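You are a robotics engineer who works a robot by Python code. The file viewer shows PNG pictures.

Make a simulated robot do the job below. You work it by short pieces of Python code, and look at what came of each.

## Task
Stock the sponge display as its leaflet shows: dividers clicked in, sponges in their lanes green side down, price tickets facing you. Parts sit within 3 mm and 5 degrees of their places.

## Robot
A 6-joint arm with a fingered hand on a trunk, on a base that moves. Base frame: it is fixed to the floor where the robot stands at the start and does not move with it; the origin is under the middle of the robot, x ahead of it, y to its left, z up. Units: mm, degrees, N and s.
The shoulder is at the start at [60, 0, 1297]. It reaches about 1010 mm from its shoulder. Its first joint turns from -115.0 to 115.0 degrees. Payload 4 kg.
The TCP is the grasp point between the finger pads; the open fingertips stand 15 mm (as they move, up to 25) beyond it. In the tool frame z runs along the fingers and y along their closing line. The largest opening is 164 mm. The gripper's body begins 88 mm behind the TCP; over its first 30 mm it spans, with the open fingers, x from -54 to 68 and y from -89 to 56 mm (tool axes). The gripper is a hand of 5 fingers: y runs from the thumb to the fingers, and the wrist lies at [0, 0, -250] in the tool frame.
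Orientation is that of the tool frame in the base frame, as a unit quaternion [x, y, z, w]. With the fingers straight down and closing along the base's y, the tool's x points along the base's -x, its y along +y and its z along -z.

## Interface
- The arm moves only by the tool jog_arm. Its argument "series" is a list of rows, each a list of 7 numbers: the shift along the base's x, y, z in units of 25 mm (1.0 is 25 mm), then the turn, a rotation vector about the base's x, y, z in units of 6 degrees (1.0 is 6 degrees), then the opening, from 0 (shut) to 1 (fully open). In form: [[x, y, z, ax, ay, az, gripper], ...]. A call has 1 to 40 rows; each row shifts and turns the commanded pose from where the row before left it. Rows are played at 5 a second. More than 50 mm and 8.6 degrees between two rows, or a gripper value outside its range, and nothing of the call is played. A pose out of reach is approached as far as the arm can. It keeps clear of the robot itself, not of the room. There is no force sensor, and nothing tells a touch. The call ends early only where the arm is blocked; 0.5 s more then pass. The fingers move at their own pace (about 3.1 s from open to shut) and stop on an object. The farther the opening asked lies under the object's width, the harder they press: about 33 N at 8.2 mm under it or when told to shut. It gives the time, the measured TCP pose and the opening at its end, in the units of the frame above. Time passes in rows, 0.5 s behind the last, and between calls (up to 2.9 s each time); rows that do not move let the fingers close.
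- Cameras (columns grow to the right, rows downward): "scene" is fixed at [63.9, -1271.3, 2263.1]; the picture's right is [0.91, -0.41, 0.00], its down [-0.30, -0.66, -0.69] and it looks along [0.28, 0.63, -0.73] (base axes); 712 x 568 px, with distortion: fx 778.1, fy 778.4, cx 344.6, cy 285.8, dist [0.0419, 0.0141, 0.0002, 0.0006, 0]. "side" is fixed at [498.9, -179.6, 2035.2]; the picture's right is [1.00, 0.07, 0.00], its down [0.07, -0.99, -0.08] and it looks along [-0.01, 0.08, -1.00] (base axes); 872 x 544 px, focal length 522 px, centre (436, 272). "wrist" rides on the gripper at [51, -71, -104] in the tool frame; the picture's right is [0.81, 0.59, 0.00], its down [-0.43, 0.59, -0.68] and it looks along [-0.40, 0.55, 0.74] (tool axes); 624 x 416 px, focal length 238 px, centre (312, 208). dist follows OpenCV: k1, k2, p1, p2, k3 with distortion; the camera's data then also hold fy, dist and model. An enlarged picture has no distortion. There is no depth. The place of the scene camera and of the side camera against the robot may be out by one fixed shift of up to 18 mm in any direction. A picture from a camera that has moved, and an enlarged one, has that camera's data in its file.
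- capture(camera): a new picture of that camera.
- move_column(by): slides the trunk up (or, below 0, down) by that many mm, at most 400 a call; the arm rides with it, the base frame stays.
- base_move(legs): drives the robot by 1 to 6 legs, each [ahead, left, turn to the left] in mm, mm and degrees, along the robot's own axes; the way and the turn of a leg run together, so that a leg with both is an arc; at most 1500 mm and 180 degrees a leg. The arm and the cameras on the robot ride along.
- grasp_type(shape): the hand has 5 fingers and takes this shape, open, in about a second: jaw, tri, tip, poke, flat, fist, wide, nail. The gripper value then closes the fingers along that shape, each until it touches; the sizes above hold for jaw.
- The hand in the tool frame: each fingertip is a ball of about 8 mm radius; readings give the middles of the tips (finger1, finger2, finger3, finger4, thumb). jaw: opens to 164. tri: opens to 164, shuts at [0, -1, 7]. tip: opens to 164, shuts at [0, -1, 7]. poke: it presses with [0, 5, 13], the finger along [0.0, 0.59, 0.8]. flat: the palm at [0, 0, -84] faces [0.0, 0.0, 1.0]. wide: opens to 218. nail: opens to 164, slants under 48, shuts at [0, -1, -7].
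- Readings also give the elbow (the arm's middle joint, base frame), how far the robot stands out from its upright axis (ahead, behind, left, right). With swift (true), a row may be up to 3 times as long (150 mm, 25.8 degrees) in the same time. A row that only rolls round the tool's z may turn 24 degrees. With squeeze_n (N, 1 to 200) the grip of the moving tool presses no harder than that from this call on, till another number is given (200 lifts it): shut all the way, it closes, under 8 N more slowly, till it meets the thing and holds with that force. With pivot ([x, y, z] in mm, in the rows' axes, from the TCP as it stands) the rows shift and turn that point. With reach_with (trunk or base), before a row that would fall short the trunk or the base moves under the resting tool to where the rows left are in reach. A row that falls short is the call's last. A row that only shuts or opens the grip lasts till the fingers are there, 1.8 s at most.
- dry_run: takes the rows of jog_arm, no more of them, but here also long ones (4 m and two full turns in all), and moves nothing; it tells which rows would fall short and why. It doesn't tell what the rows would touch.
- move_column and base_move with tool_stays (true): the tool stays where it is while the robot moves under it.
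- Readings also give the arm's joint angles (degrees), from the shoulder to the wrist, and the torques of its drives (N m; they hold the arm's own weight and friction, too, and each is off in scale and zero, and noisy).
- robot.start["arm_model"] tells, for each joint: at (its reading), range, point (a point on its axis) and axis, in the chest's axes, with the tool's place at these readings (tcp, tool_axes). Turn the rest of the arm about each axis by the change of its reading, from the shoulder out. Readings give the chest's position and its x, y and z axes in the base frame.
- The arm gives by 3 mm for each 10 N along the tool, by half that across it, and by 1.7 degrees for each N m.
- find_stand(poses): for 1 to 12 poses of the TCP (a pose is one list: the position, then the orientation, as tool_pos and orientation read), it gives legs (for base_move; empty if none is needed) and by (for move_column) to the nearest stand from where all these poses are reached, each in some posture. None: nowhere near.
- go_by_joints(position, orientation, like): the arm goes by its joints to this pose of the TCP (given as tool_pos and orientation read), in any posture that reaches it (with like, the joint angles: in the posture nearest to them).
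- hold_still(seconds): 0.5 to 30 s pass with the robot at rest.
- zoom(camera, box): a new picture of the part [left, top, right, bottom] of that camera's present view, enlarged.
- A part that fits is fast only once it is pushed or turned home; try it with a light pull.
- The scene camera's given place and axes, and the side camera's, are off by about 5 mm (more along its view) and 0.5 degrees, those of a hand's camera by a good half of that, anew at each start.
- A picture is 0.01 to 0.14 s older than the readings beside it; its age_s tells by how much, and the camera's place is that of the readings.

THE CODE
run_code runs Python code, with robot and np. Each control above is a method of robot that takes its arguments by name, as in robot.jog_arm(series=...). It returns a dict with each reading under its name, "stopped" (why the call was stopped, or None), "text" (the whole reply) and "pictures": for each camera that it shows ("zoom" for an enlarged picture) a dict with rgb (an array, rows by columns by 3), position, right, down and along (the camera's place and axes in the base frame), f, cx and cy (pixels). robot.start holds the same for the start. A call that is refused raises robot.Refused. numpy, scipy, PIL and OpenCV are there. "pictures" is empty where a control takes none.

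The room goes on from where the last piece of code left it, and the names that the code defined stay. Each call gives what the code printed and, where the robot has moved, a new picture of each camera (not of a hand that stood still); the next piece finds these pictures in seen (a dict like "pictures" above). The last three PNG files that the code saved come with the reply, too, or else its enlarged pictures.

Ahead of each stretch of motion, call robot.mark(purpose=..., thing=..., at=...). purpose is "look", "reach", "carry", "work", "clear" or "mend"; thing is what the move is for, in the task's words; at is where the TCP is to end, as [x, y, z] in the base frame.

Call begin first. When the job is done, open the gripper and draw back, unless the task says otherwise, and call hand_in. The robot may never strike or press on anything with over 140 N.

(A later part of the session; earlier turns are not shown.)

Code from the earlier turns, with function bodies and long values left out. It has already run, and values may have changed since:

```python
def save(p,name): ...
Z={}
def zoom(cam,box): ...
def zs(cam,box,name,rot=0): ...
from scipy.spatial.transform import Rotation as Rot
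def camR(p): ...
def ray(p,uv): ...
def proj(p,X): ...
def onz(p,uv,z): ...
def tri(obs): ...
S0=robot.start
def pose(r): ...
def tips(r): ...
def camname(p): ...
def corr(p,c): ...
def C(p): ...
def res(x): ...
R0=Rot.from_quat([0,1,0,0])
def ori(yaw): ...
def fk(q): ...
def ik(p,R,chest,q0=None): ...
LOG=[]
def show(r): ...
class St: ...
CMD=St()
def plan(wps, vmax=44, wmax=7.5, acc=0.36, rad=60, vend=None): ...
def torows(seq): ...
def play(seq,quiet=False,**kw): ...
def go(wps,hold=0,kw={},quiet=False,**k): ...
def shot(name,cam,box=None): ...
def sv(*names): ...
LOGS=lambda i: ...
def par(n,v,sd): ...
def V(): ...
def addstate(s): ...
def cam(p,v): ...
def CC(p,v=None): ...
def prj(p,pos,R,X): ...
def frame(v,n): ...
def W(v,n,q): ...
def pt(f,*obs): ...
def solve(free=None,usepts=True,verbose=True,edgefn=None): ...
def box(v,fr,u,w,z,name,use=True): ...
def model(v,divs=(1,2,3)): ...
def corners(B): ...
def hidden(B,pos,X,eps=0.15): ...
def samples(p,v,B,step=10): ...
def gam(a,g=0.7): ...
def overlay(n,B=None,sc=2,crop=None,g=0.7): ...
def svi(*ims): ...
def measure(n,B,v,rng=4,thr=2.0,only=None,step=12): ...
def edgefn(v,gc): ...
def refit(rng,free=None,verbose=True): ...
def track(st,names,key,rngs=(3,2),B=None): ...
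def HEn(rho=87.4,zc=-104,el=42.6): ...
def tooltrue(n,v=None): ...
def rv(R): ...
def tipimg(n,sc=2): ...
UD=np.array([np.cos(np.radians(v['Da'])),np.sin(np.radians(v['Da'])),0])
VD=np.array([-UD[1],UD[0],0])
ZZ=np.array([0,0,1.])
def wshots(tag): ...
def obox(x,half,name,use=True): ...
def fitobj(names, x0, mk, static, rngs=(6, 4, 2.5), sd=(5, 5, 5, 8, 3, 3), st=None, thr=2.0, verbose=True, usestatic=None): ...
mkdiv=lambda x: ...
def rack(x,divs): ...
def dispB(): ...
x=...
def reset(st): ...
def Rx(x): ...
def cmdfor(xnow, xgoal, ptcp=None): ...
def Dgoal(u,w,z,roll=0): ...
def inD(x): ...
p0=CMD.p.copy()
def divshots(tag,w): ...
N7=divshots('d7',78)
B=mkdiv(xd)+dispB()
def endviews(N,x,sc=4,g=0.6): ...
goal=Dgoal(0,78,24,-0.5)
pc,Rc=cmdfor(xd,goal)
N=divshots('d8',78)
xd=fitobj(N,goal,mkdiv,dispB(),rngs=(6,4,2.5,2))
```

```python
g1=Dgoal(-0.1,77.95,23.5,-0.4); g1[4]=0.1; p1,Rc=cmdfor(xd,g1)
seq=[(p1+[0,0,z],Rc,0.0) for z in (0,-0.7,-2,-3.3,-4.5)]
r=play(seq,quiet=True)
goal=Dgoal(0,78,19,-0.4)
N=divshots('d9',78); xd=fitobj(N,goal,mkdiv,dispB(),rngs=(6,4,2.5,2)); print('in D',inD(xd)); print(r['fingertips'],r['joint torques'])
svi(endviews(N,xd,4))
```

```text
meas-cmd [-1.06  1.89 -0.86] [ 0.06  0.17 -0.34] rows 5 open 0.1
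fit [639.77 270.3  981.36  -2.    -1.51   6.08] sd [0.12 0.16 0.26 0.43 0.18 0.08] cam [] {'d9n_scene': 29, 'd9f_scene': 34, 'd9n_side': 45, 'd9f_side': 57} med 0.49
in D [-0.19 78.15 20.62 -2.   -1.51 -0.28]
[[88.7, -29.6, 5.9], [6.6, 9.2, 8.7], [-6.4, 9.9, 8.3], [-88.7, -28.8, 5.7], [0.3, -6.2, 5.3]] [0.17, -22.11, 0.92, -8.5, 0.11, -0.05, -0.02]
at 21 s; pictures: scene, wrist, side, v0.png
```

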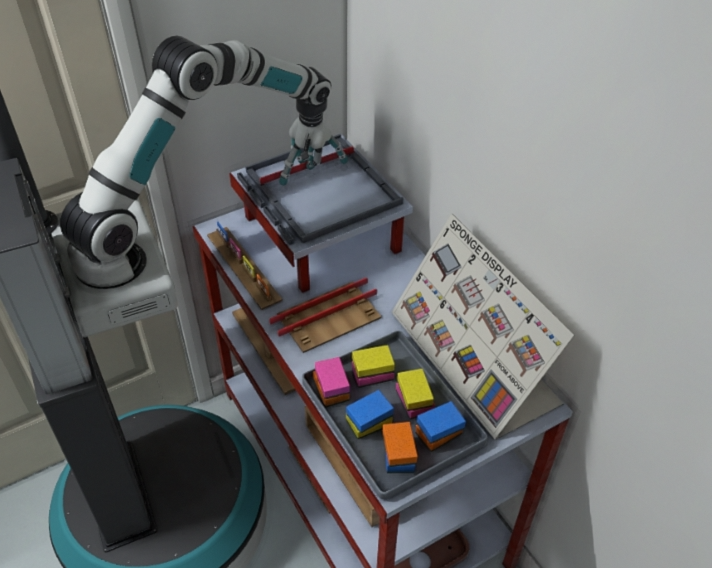

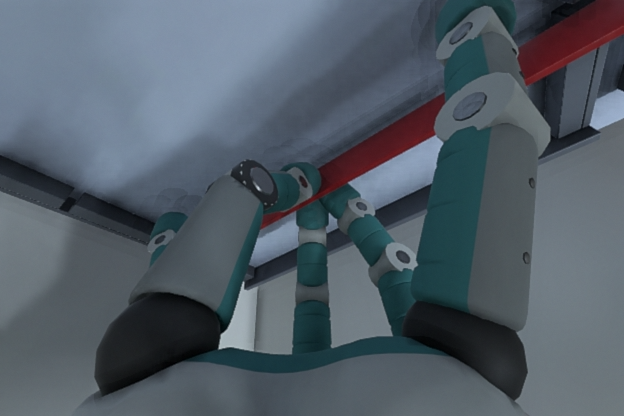

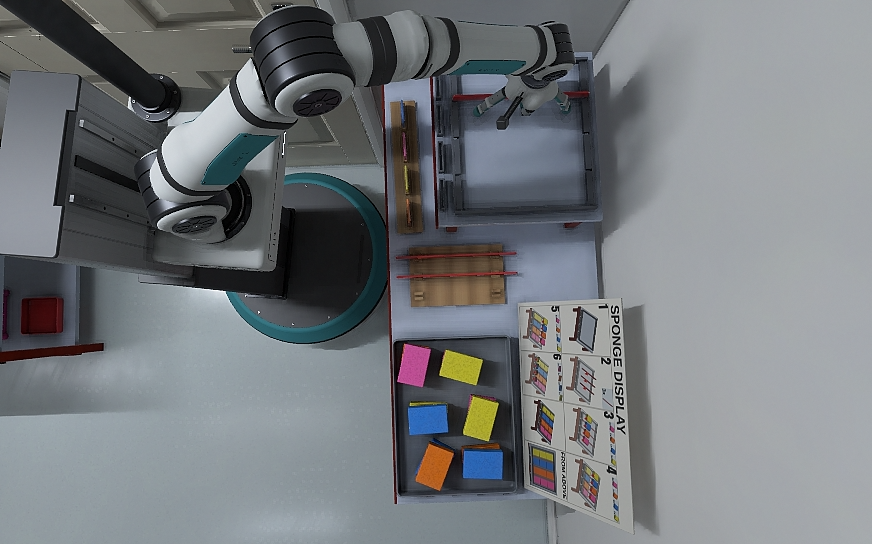

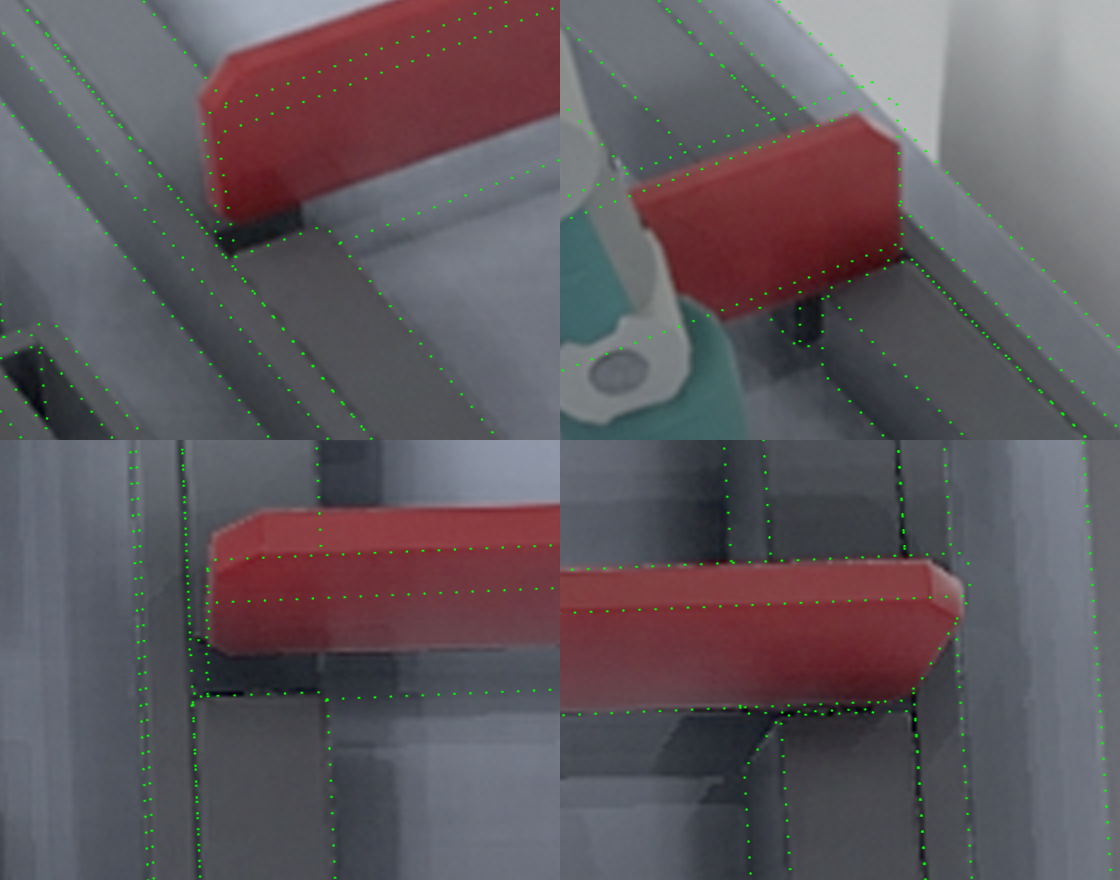

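```python
xd=fitobj(N,Dgoal(0,80,22)+[0,0,0,0,0,-0.7],mkdiv,dispB(),rngs=(8,5,3,2)); print('in D',inD(xd))
st=wshots('w9'); shot('w9d','wrist',[0,120,200,253]); shot('w9e','wrist',[470,0,624,140])
svi(endviews(N,xd,4),overlay('w9d',dispB()),overlay('w9e',dispB()+mkdiv(xd)))
for r in LOG[-3:]: print(r['clock'],r['cmd'][0],rv(r['cmd'][1]),r['tool_pos'],r['joint angles'],r['chest position'],r['chest axes'], r['pictures']['wrist']['position'] if r['pictures'] else None)
```

```text
fit [639.83 272.   982.03  -0.6    0.46   5.99] sd [0.13 0.08 0.11 0.22 0.07 0.05] cam [] {'d9n_scene': 79, 'd9f_scene': 68, 'd9n_side': 69, 'd9f_side': 50} med 0.38
in D [ 0.06 79.83 21.29 -0.6   0.46 -0.38]
18.7 [ 642.79  271.49 1001.3 ] [7.82 0.74 6.5 ] [642.2, 271.4, 996.9] [-24.4, 41.9, 0.0, 82.5, 9.3, 53.8, -77.4] [23.0, -17.5, 1206.9] [[1.0, 0.0001, -0.0018], [-0.0001, 1.0, -0.0018], [0.0018, 0.0018, 1.0]] None
19.4 [642.36 268.49 997.58] [8.43 0.4  6.11] [641.4, 267.8, 994.7] [-23.9, 41.5, 0.0, 83.8, 10.3, 52.4, -78.2] [23.0, -17.6, 1206.9] [[1.0, 0.0, -0.0018], [0.0, 1.0, -0.0017], [0.0018, 0.0017, 1.0]] None
20.7 [643.26 269.41 991.86] [8.42 0.32 6.21] [642.2, 271.3, 991.0] [-24.1, 42.0, 0.0, 83.5, 10.3, 52.2, -78.0] [23.0, -17.5, 1206.9] [[1.0, 0.0, -0.0018], [0.0, 1.0, -0.0018], [0.0018, 0.0018, 1.0]] None
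at 21 s; pictures: v0.png, v1.png, v2.png
```

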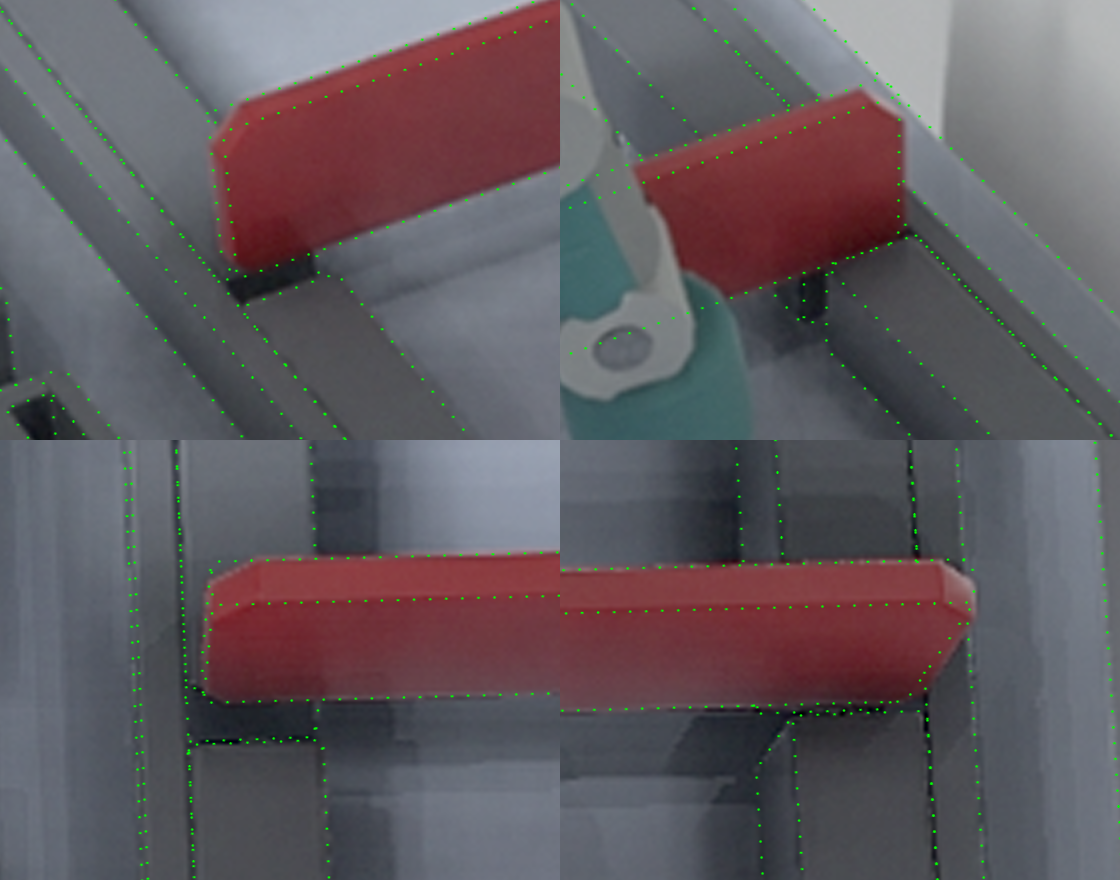

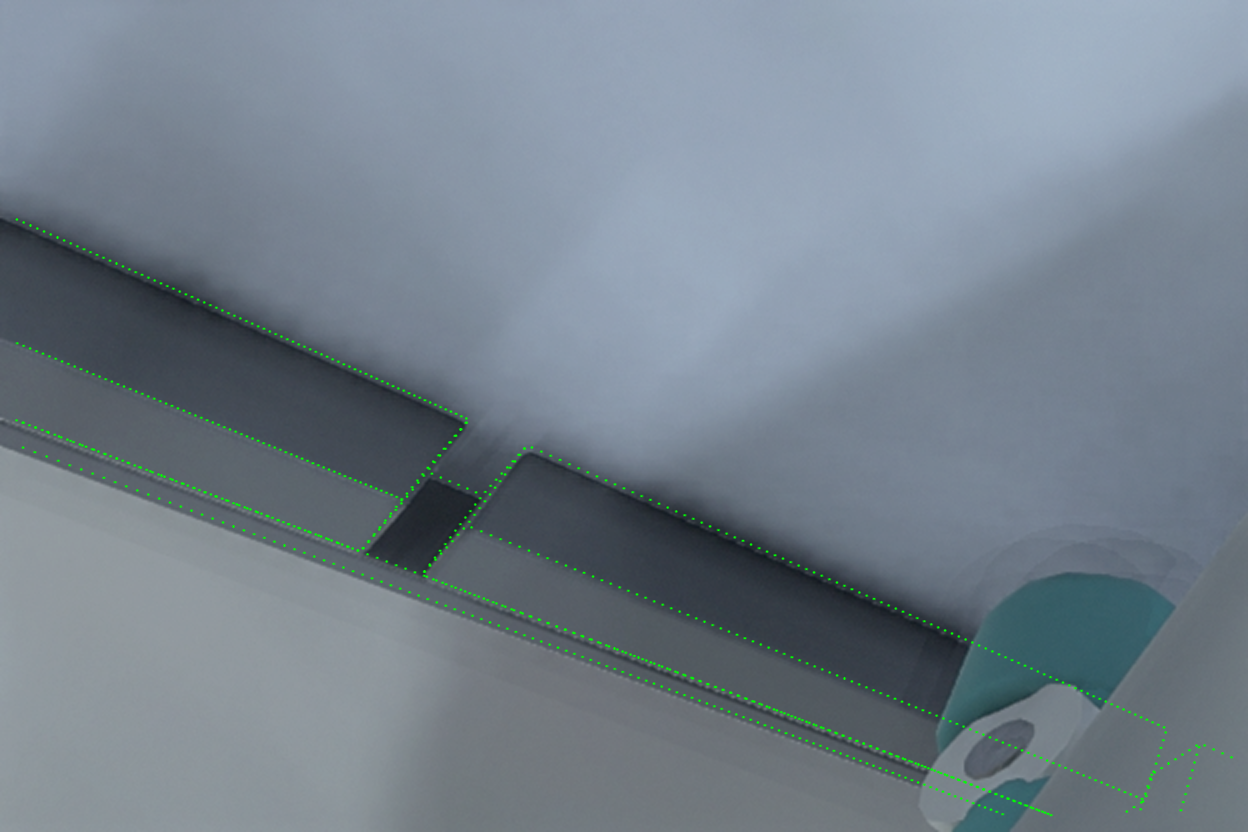

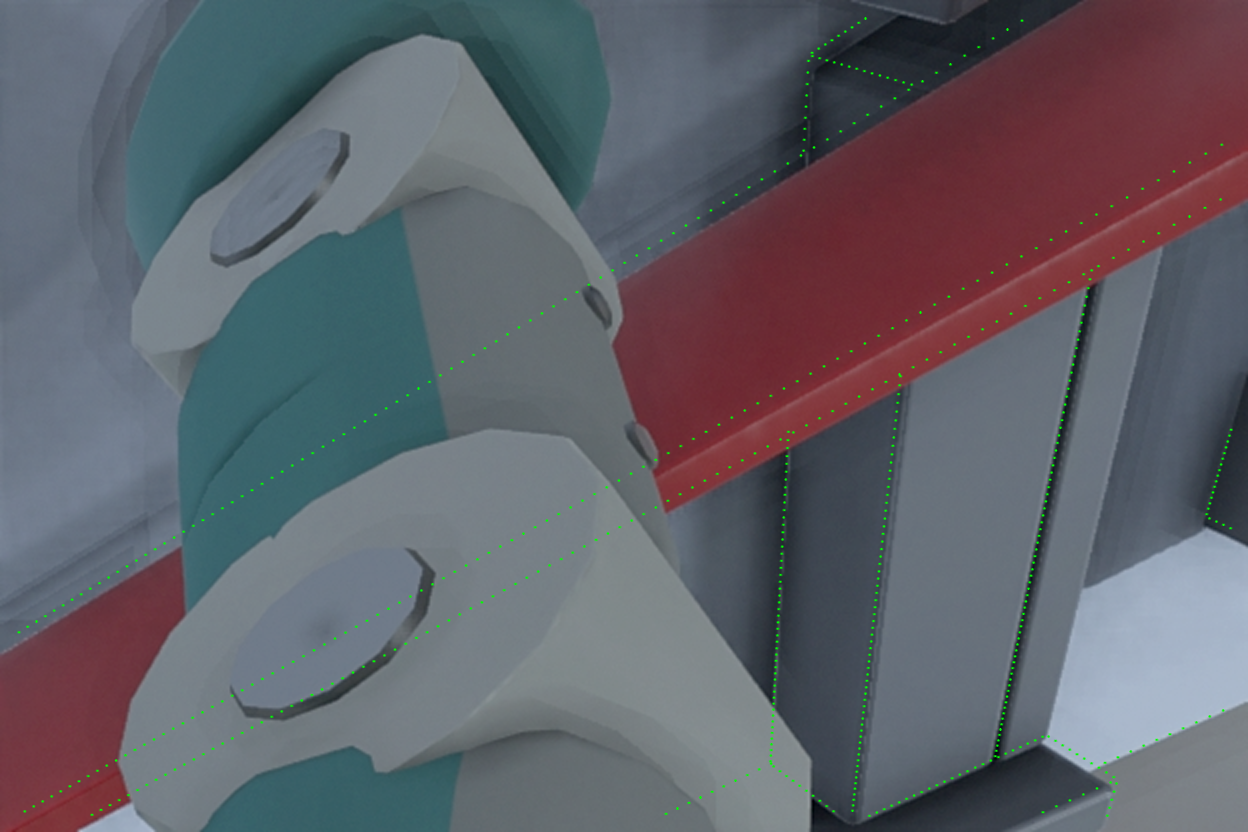

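```python
def intool(names,x0):
    # pose of the held thing in the tool frame from wrist pictures alone
    pass
x9=fitobj(N+['w9a','w9b','w9c','w9d','w9e'],xd,mkdiv,dispB(),rngs=(8,5,3,2),st=st); print(inD(x9))
p,R=tooltrue('w9a'); print(p,rv(R),p-CMD.p,rv(R)-rv(CMD.R),'in tool',R.inv().apply(x9[:3]-p),(R.inv()*Rx(x9)*R0).as_rotvec(degrees=True))
st7=Z['w7a']['st']
x7=fitobj(N7+['w7a','w7b','w7c','w7'],[640.35,273.06,988.45,-1.08,0.35,6.78],mkdiv,dispB(),rngs=(8,5,3,2),st=st7); print(inD(x7))
p,R=tooltrue('w7a'); print(p,rv(R),p-LOG[st7]['cmd'][0],rv(R)-rv(LOG[st7]['cmd'][1]),'in tool',R.inv().apply(x7[:3]-p),(R.inv()*Rx(x7)*R0).as_rotvec(degrees=True))
svi(np.vstack([np.hstack([gam(Z[f'w{k}a']['rgb']),gam(Z[f'w{k}b']['rgb'])]) for k in (7,9)]),np.hstack([np.clip(128+2*(Z['w9'+s]['rgb'].astype(int)-Z['w7'+s]['rgb']),0,255).astype(np.uint8) for s in ('','a')]))
```

```text
fit [639.87 272.19 981.69  -0.15   0.54   6.02] sd [0.15 0.08 0.11 0.1  0.06 0.05] cam [ 0.7  -0.97 -0.33  0.06  0.13  0.16] {'d9n_scene': 78, 'd9f_scene': 69, 'd9n_side': 69, 'd9f_side': 49, 'w9a': 104, 'w9b': 51, 'w9c': 24, 'w9d': 0, 'w9e': 50} med 0.31
[ 0.11 80.02 20.95 -0.15  0.54 -0.35]
[642.08 271.2  991.2 ] [8.34 0.66 5.99] [-1.17  1.79 -0.66] [-0.08  0.35 -0.22] in tool [ 2.06 -0.18  9.59] [8.52 0.32 0.02]
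fit [640.36 273.18 988.23  -0.79   0.38   6.79] sd [0.15 0.08 0.11 0.12 0.07 0.05] cam [ 0.73  0.48  0.24 -0.13  0.15  0.04] {'d7n_scene': 79, 'd7f_scene': 67, 'd7n_side': 66, 'd7f_side': 53, 'w7a': 102, 'w7b': 54, 'w7c': 24, 'w7': 41} med 0.33
[ 0.71 80.95 27.49 -0.79  0.38  0.42]
[642.05 272.42 997.88] [7.45 0.97 6.39] [-0.74  0.93 -3.42] [-0.37  0.23 -0.1 ] in tool [ 1.5  -0.32  9.71] [ 8.29 -0.15 -0.36]
at 21 s; pictures: v0.png, v1.png
```

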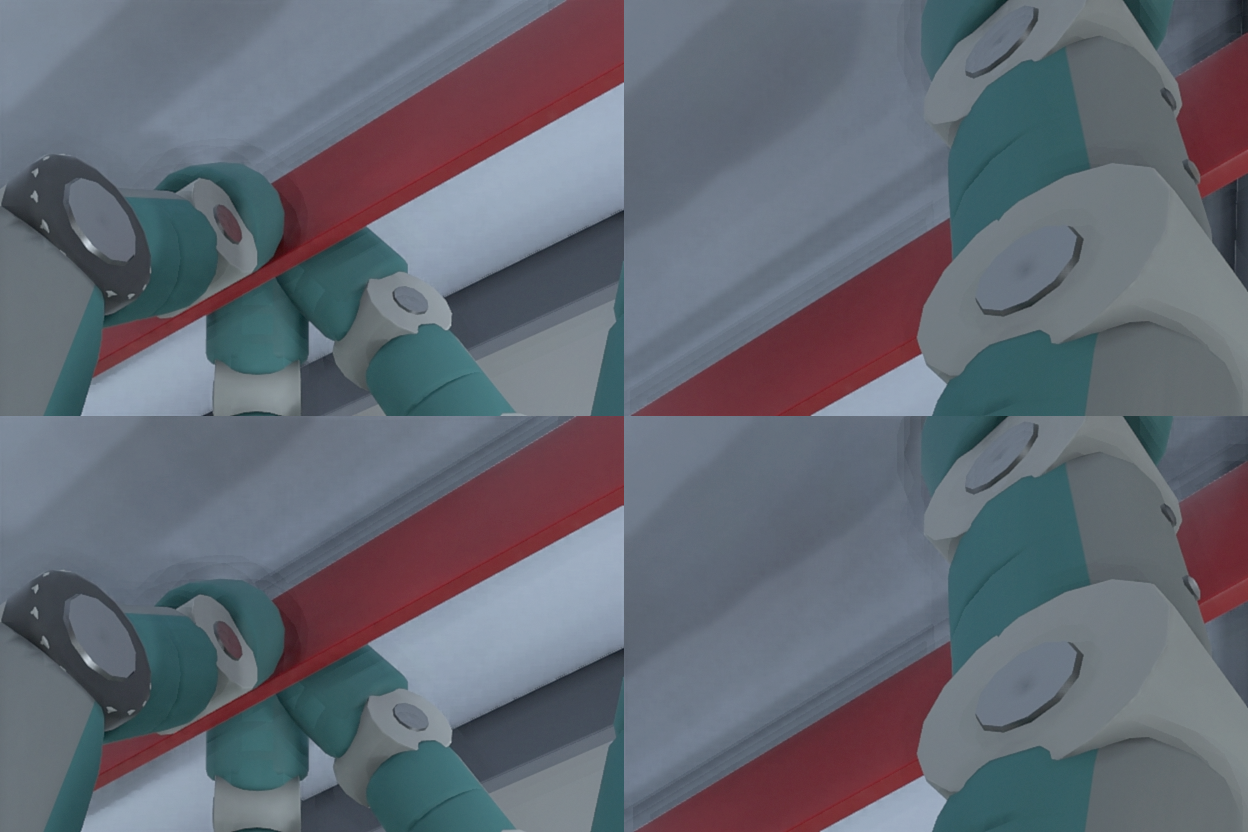

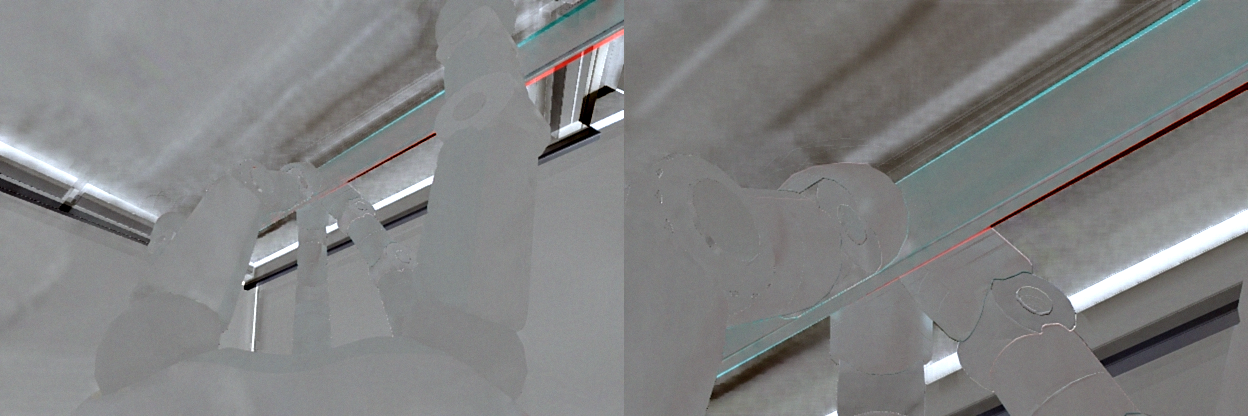

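```python
robot.mark(purpose='mend',thing='divider',at=[float(x) for x in W(V(),'D',[0,78,22])])
Rc=Rot.from_euler('z',0.25,degrees=True)*CMD.R; p0=CMD.p.copy()
seq=[(p0+VD*a+ZZ*b,Rc,0.0) for a,b in ((-0.4,0.8),(-0.9,1.0),(-1.4,1.0),(-1.4,1.0))]
r=play(seq,quiet=True)
def divfit(tag,w,x0,wrist=True):
    N=divshots(tag,w)
    best=fitobj(N,x0,mkdiv,dispB(),rngs=(12,8,5,3,2)); print('in D',inD(best), 'ends',[inD(np.r_[best[:3]+Rx(best).apply([e,0,-10]),0,0,0])[:3] for e in (-135,135)])
    svi(endviews(N,best,4)); return best
xd=divfit('d10',78,Dgoal(0,78.5,21))
```

```text
meas-cmd [-0.41  1.88 -1.06] [-0.06  0.24 -0.01] rows 4 open 0.1
fit [640.21 270.47 982.19  -0.8    0.11   6.34] sd [0.16 0.08 0.12 0.22 0.08 0.05] cam [] {'d10n_scene': 79, 'd10f_scene': 68, 'd10n_side': 65, 'd10f_side': 53} med 0.38
in D [ 0.26 78.28 21.45 -0.8   0.11 -0.03] ends [array([-134.76,   78.21,   11.7 ]), array([135.24,  78.07,  11.2 ])]
at 22 s; pictures: scene, wrist, side, v0.png
```

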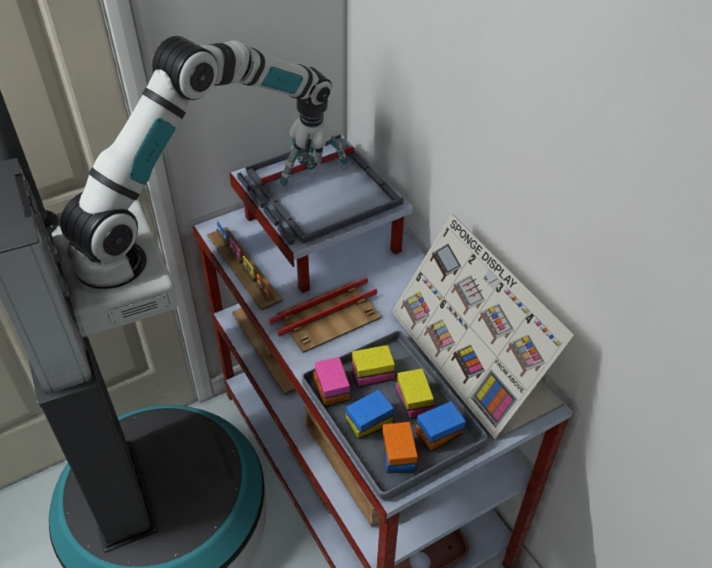

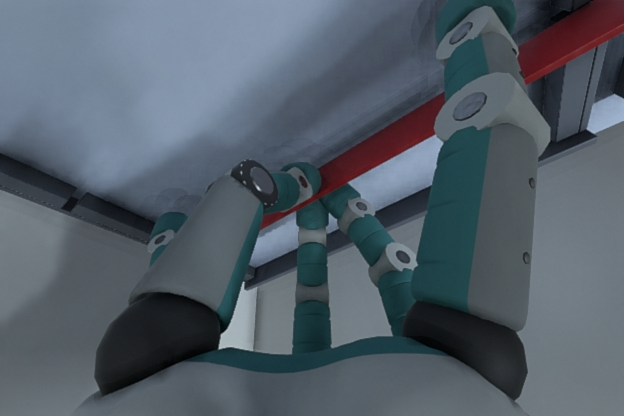

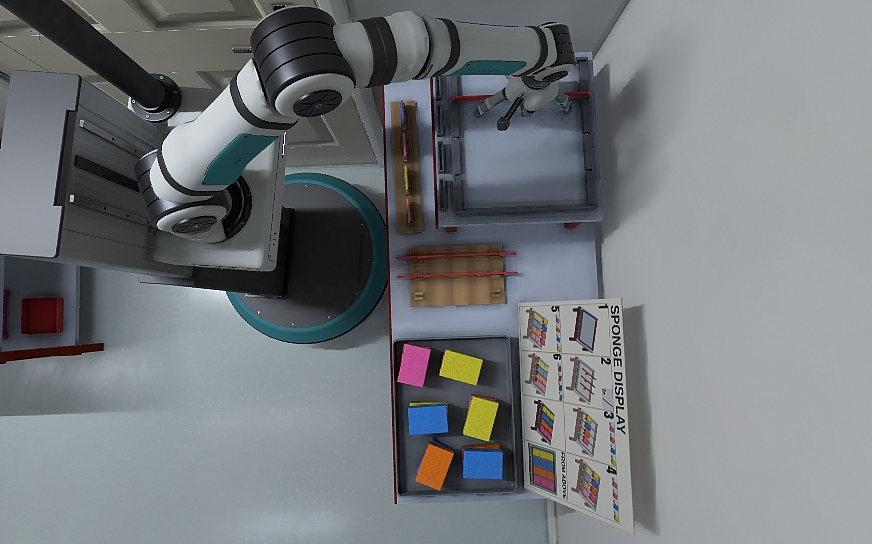

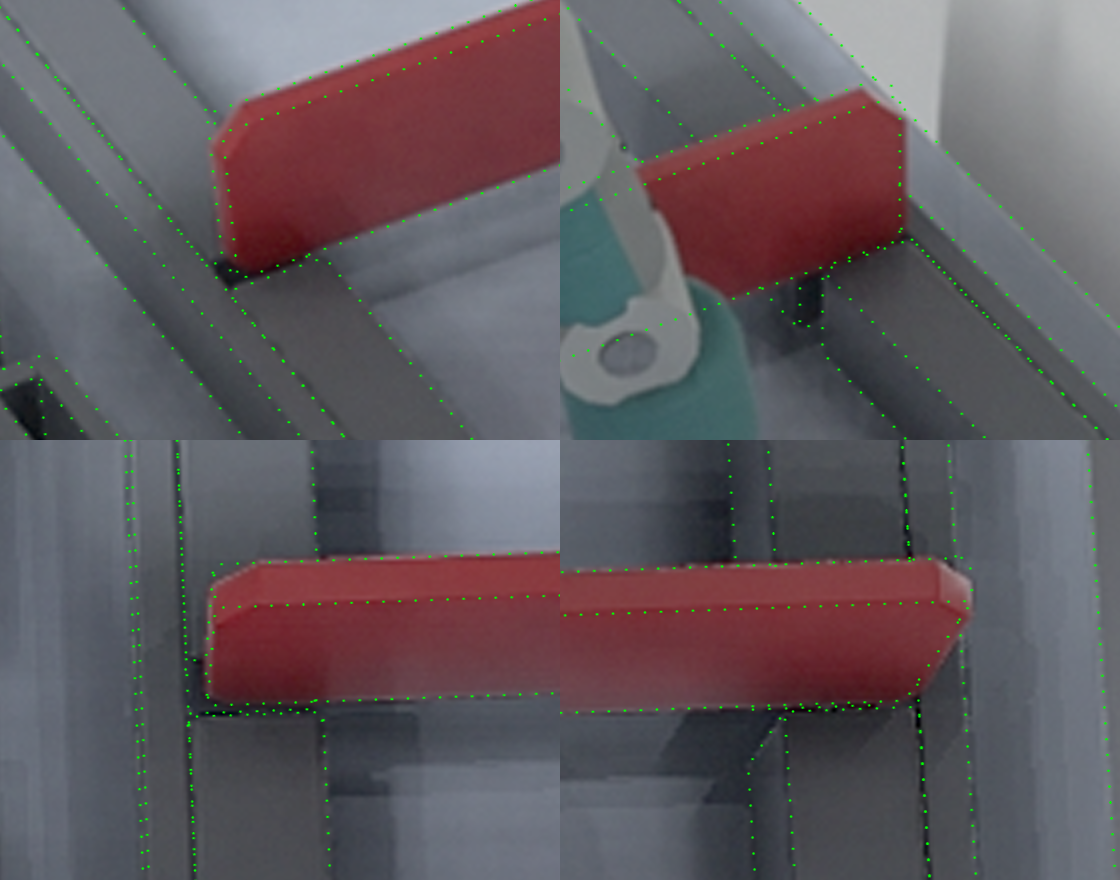

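```python
robot.mark(purpose='work',thing='divider',at=[float(x) for x in W(V(),'D',[0,78,20])])
p0=CMD.p.copy()
seq=[(p0-ZZ*b-VD*0.15,CMD.R,0.0) for b in (0.7,1.6,3,4.5,6)]
r=play(seq,quiet=True); print(r['fingertips'],r['joint torques'])
xd=divfit('d11',78,Dgoal(0,78.2,16.5))
```

```text
meas-cmd [-1.33 -0.07 -0.76] [-0.06  0.24 -0.01] rows 5 open 0.1
[[88.7, -29.6, 5.9], [5.6, 9.6, 8.9], [-5.9, 9.9, 9.1], [-88.7, -28.8, 5.7], [-0.5, -4.5, 5.2]] [0.99, -22.22, 0.51, -8.17, -0.12, 0.09, -0.03]
fit [639.81 269.77 976.75  -0.    -1.93   6.37] sd [0.18 0.09 0.13 0.24 0.08 0.05] cam [] {'d11n_scene': 69, 'd11f_scene': 60, 'd11n_side': 69, 'd11f_side': 56} med 0.39
in D [-0.21 77.63 16.01 -0.   -1.93  0.01] ends [array([-134.8 ,   77.61,    1.46]), array([135.05,  77.64,  10.57])]
at 23 s; pictures: scene, wrist, side, v0.png
```

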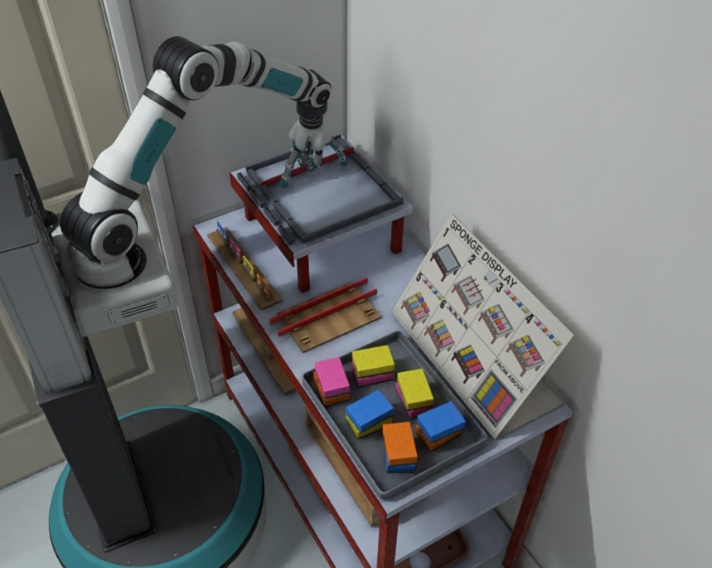

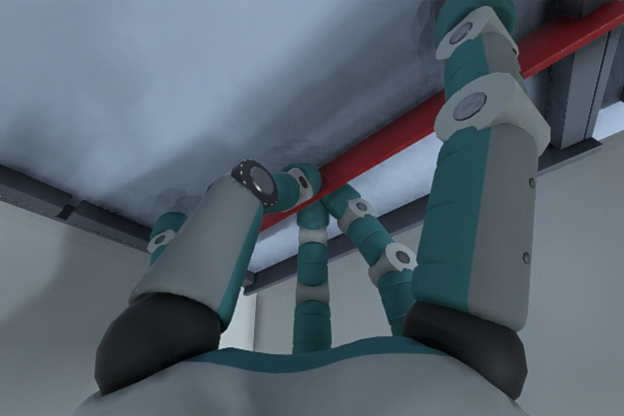

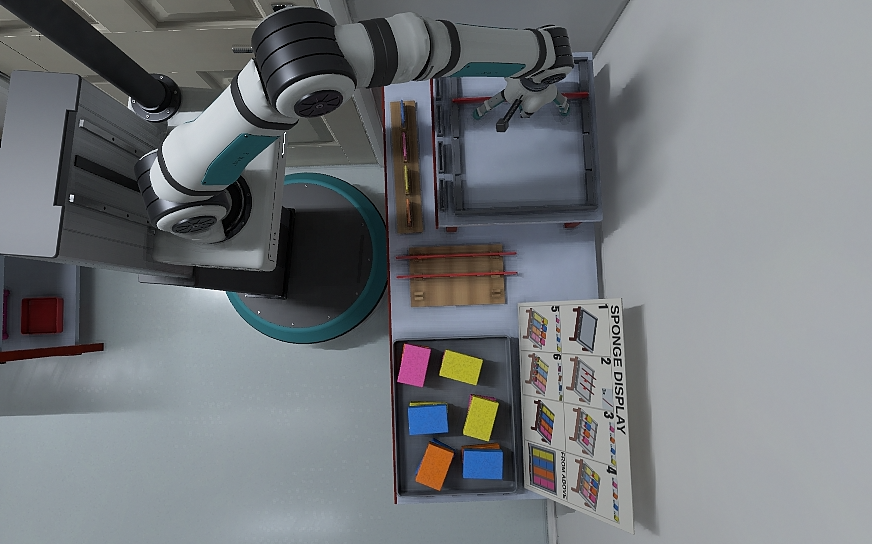

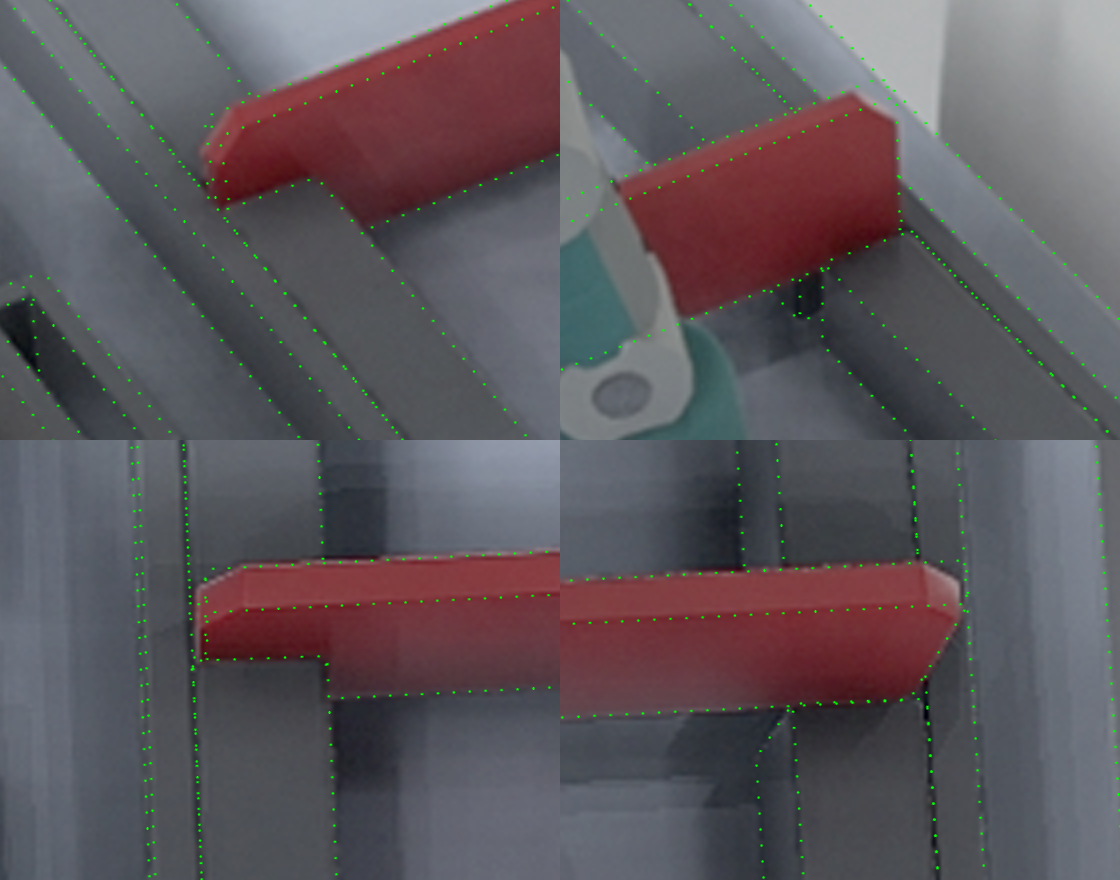

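```python
p0=CMD.p.copy()
seq=[(p0-ZZ*b+VD*a,CMD.R,0.0) for a,b in ((0.5,0.2),(0.9,0.8),(0.9,2),(0.9,3.3))]
r=play(seq,quiet=True); print(r['fingertips'],r['joint torques'])
xd=divfit('d12',78,Dgoal(0,78,13.5)+[0,0,0,0,-1,0])
```

```text
meas-cmd [-0.23  0.33  0.94] [ 0.05  0.36 -0.  ] rows 4 open 0.8
[[88.7, -29.6, 5.9], [5.3, 8.8, 8.6], [-6.1, 9.5, 8.2], [-88.7, -28.8, 5.7], [0.3, -6.1, 5.1]] [1.25, -19.59, 0.64, -8.04, -0.22, -0.47, -0.02]
fit [640.72 269.92 975.81   0.67  -2.02   6.42] sd [0.24 0.09 0.12 0.24 0.08 0.05] cam [] {'d12n_scene': 71, 'd12f_scene': 63, 'd12n_side': 67, 'd12f_side': 53} med 0.35
in D [ 0.71 77.68 15.07  0.67 -2.02  0.06] ends [array([-133.86,   77.66,    0.32]), array([135.97,  77.93,   9.84])]
at 24 s; pictures: scene, wrist, side, v0.png
```

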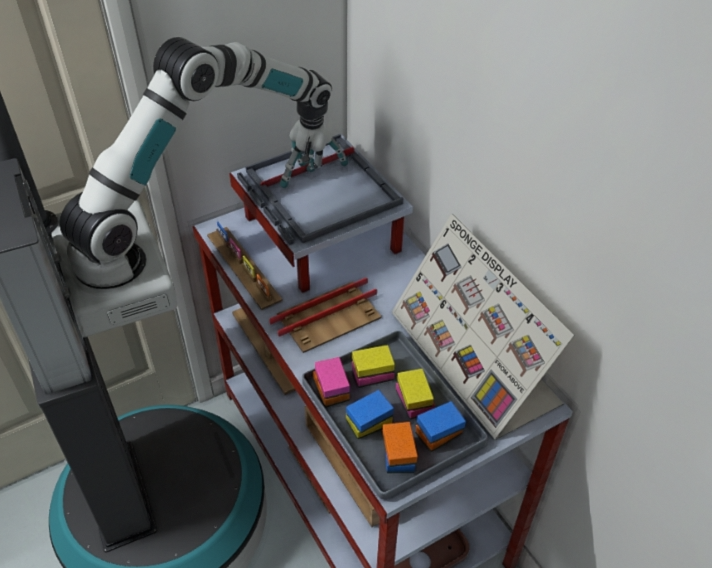

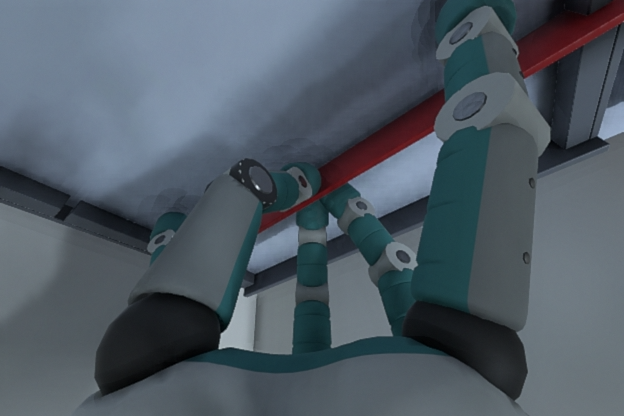

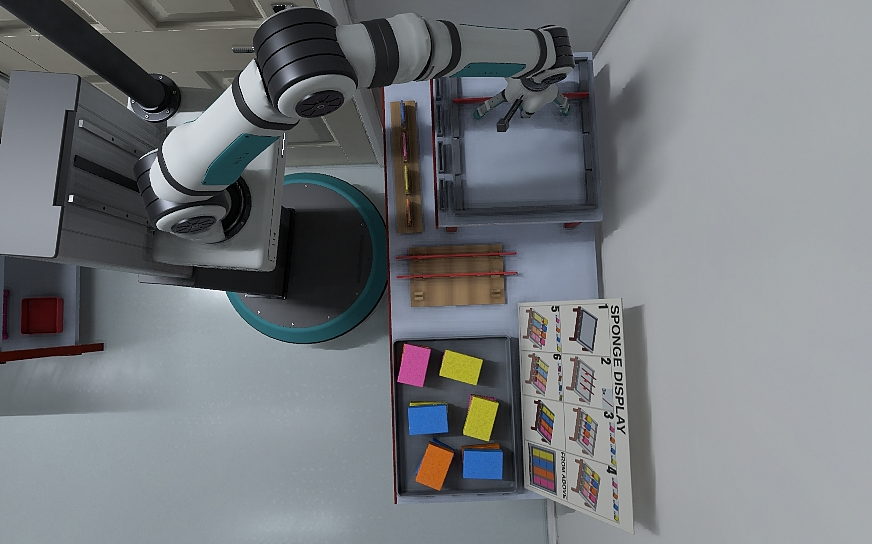

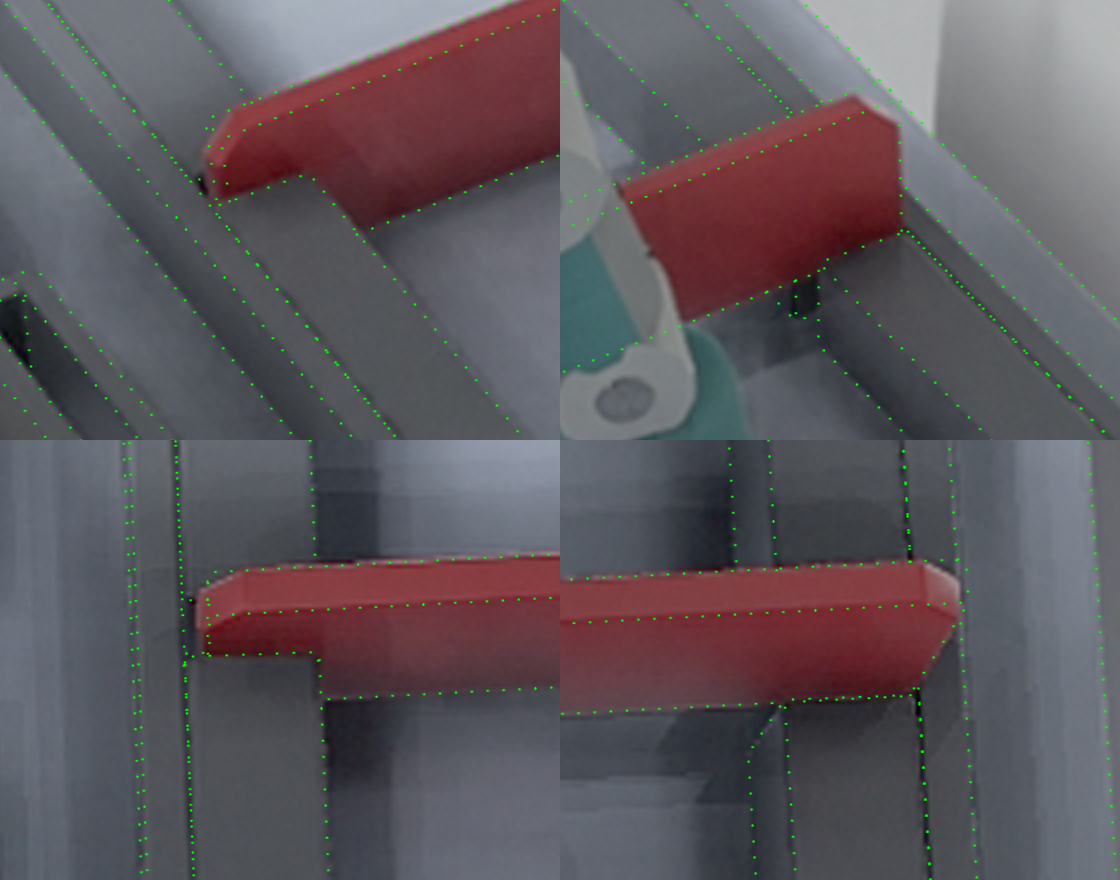

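```python
p0=CMD.p.copy()
seq=[(p0-ZZ*b-UD*a,CMD.R,0.0) for a,b in ((0.5,0),(1.0,0),(1.4,0),(1.4,0.5))]
r=play(seq,quiet=True); print(r['fingertips'],r['joint torques'])
xd=divfit('d13',78,Dgoal(0,78,13)+[0,0,0,0,-1,0])
```

```text
meas-cmd [-0.84 -0.61 -0.96] [-0.07  0.35 -0.  ] rows 4 open 0.8
[[88.7, -29.6, 5.9], [5.3, 8.8, 8.6], [-6.1, 9.5, 8.2], [-88.7, -28.8, 5.7], [0.3, -6.1, 5.1]] [1.04, -22.71, 0.73, -7.97, -0.17, 0.09, 0.01]
fit [639.36 269.74 972.18   1.22  -0.56   6.4 ] sd [0.19 0.09 0.12 0.26 0.07 0.05] cam [] {'d13n_scene': 72, 'd13f_scene': 59, 'd13n_side': 67, 'd13f_side': 49} med 0.36
in D [-0.67 77.65 11.44  1.22 -0.56  0.03] ends [array([-135.56,   77.78,    0.12]), array([134.42,  77.94,   2.76])]
at 26 s; pictures: scene, wrist, side, v0.png
```

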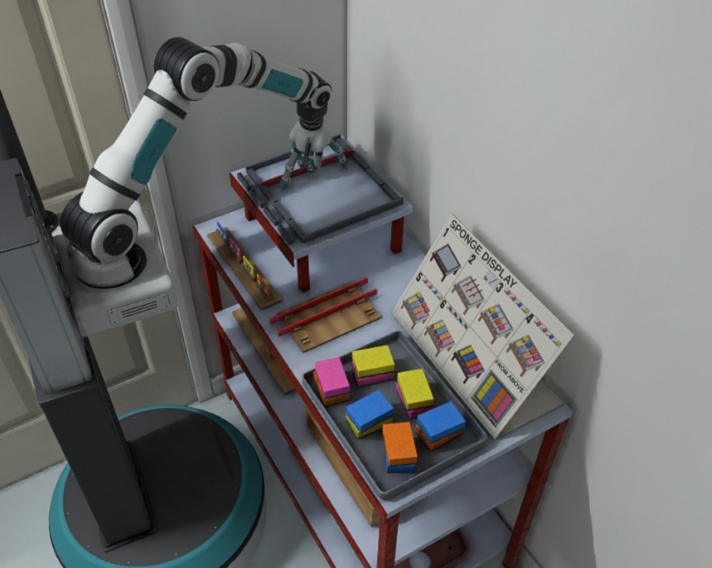

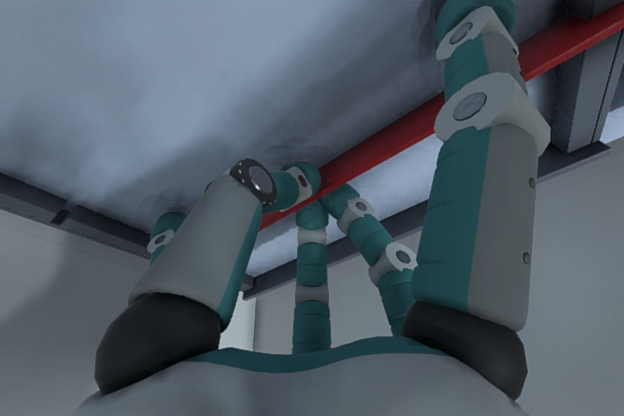

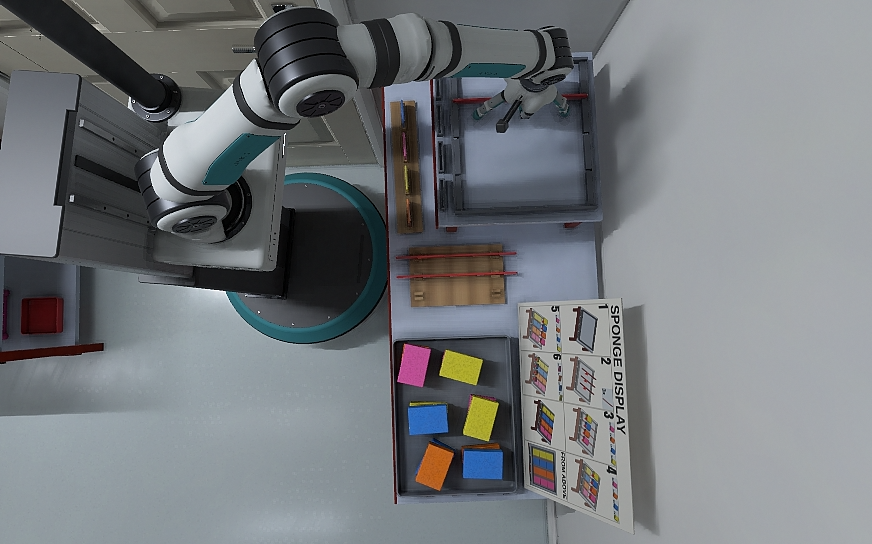

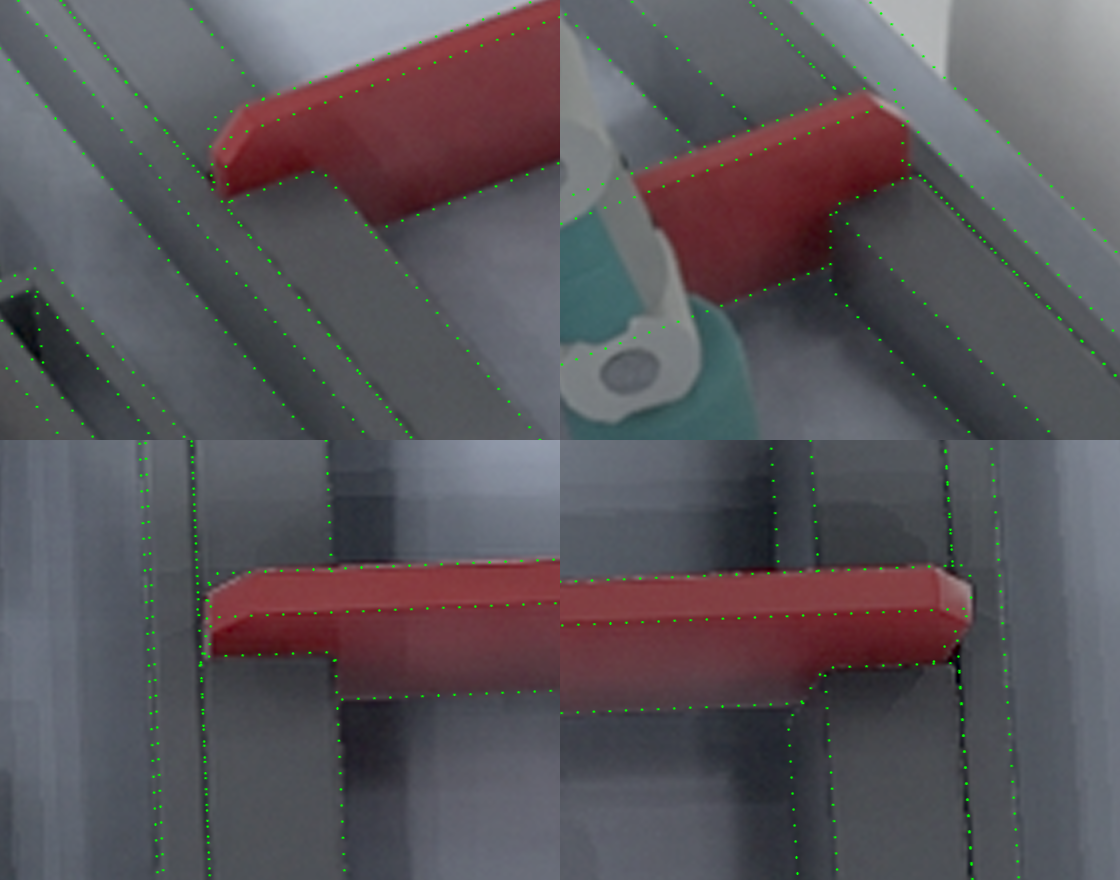

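```python
p0=CMD.p.copy(); PD1=p0.copy()
seq=[(p0-ZZ*b+UD*0.2,CMD.R,0.0) for b in (1,2.2,3.5,5,6.5,6.5)]
r=play(seq,quiet=True,squeeze_n=14); print(r['fingertips'],r['joint torques'])
xd=divfit('d14',78,Dgoal(0,78,10))
```

```text
meas-cmd [-1.44  0.27  2.04] [ 0.05  0.24 -0.01] rows 6 open 1.1
[[88.6, -28.7, 5.2], [5.2, 7.4, 7.4], [-6.2, 7.7, 8.0], [-89.7, -29.1, 5.1], [0.3, -6.1, 5.1]] [0.99, -18.1, 0.61, -5.62, -0.29, 0.38, 0.0]
fit [639.42 270.3  970.66   1.41   0.09   6.45] sd [0.15 0.1  0.13 0.29 0.08 0.05] cam [] {'d14n_scene': 62, 'd14f_scene': 48, 'd14n_side': 65, 'd14f_side': 42} med 0.37
in D [-0.54 78.2   9.92  1.41  0.09  0.08] ends [array([-135.56,   78.25,    0.15]), array([134.44,  78.64,  -0.3 ])]
at 27 s; pictures: scene, wrist, side, v0.png
```

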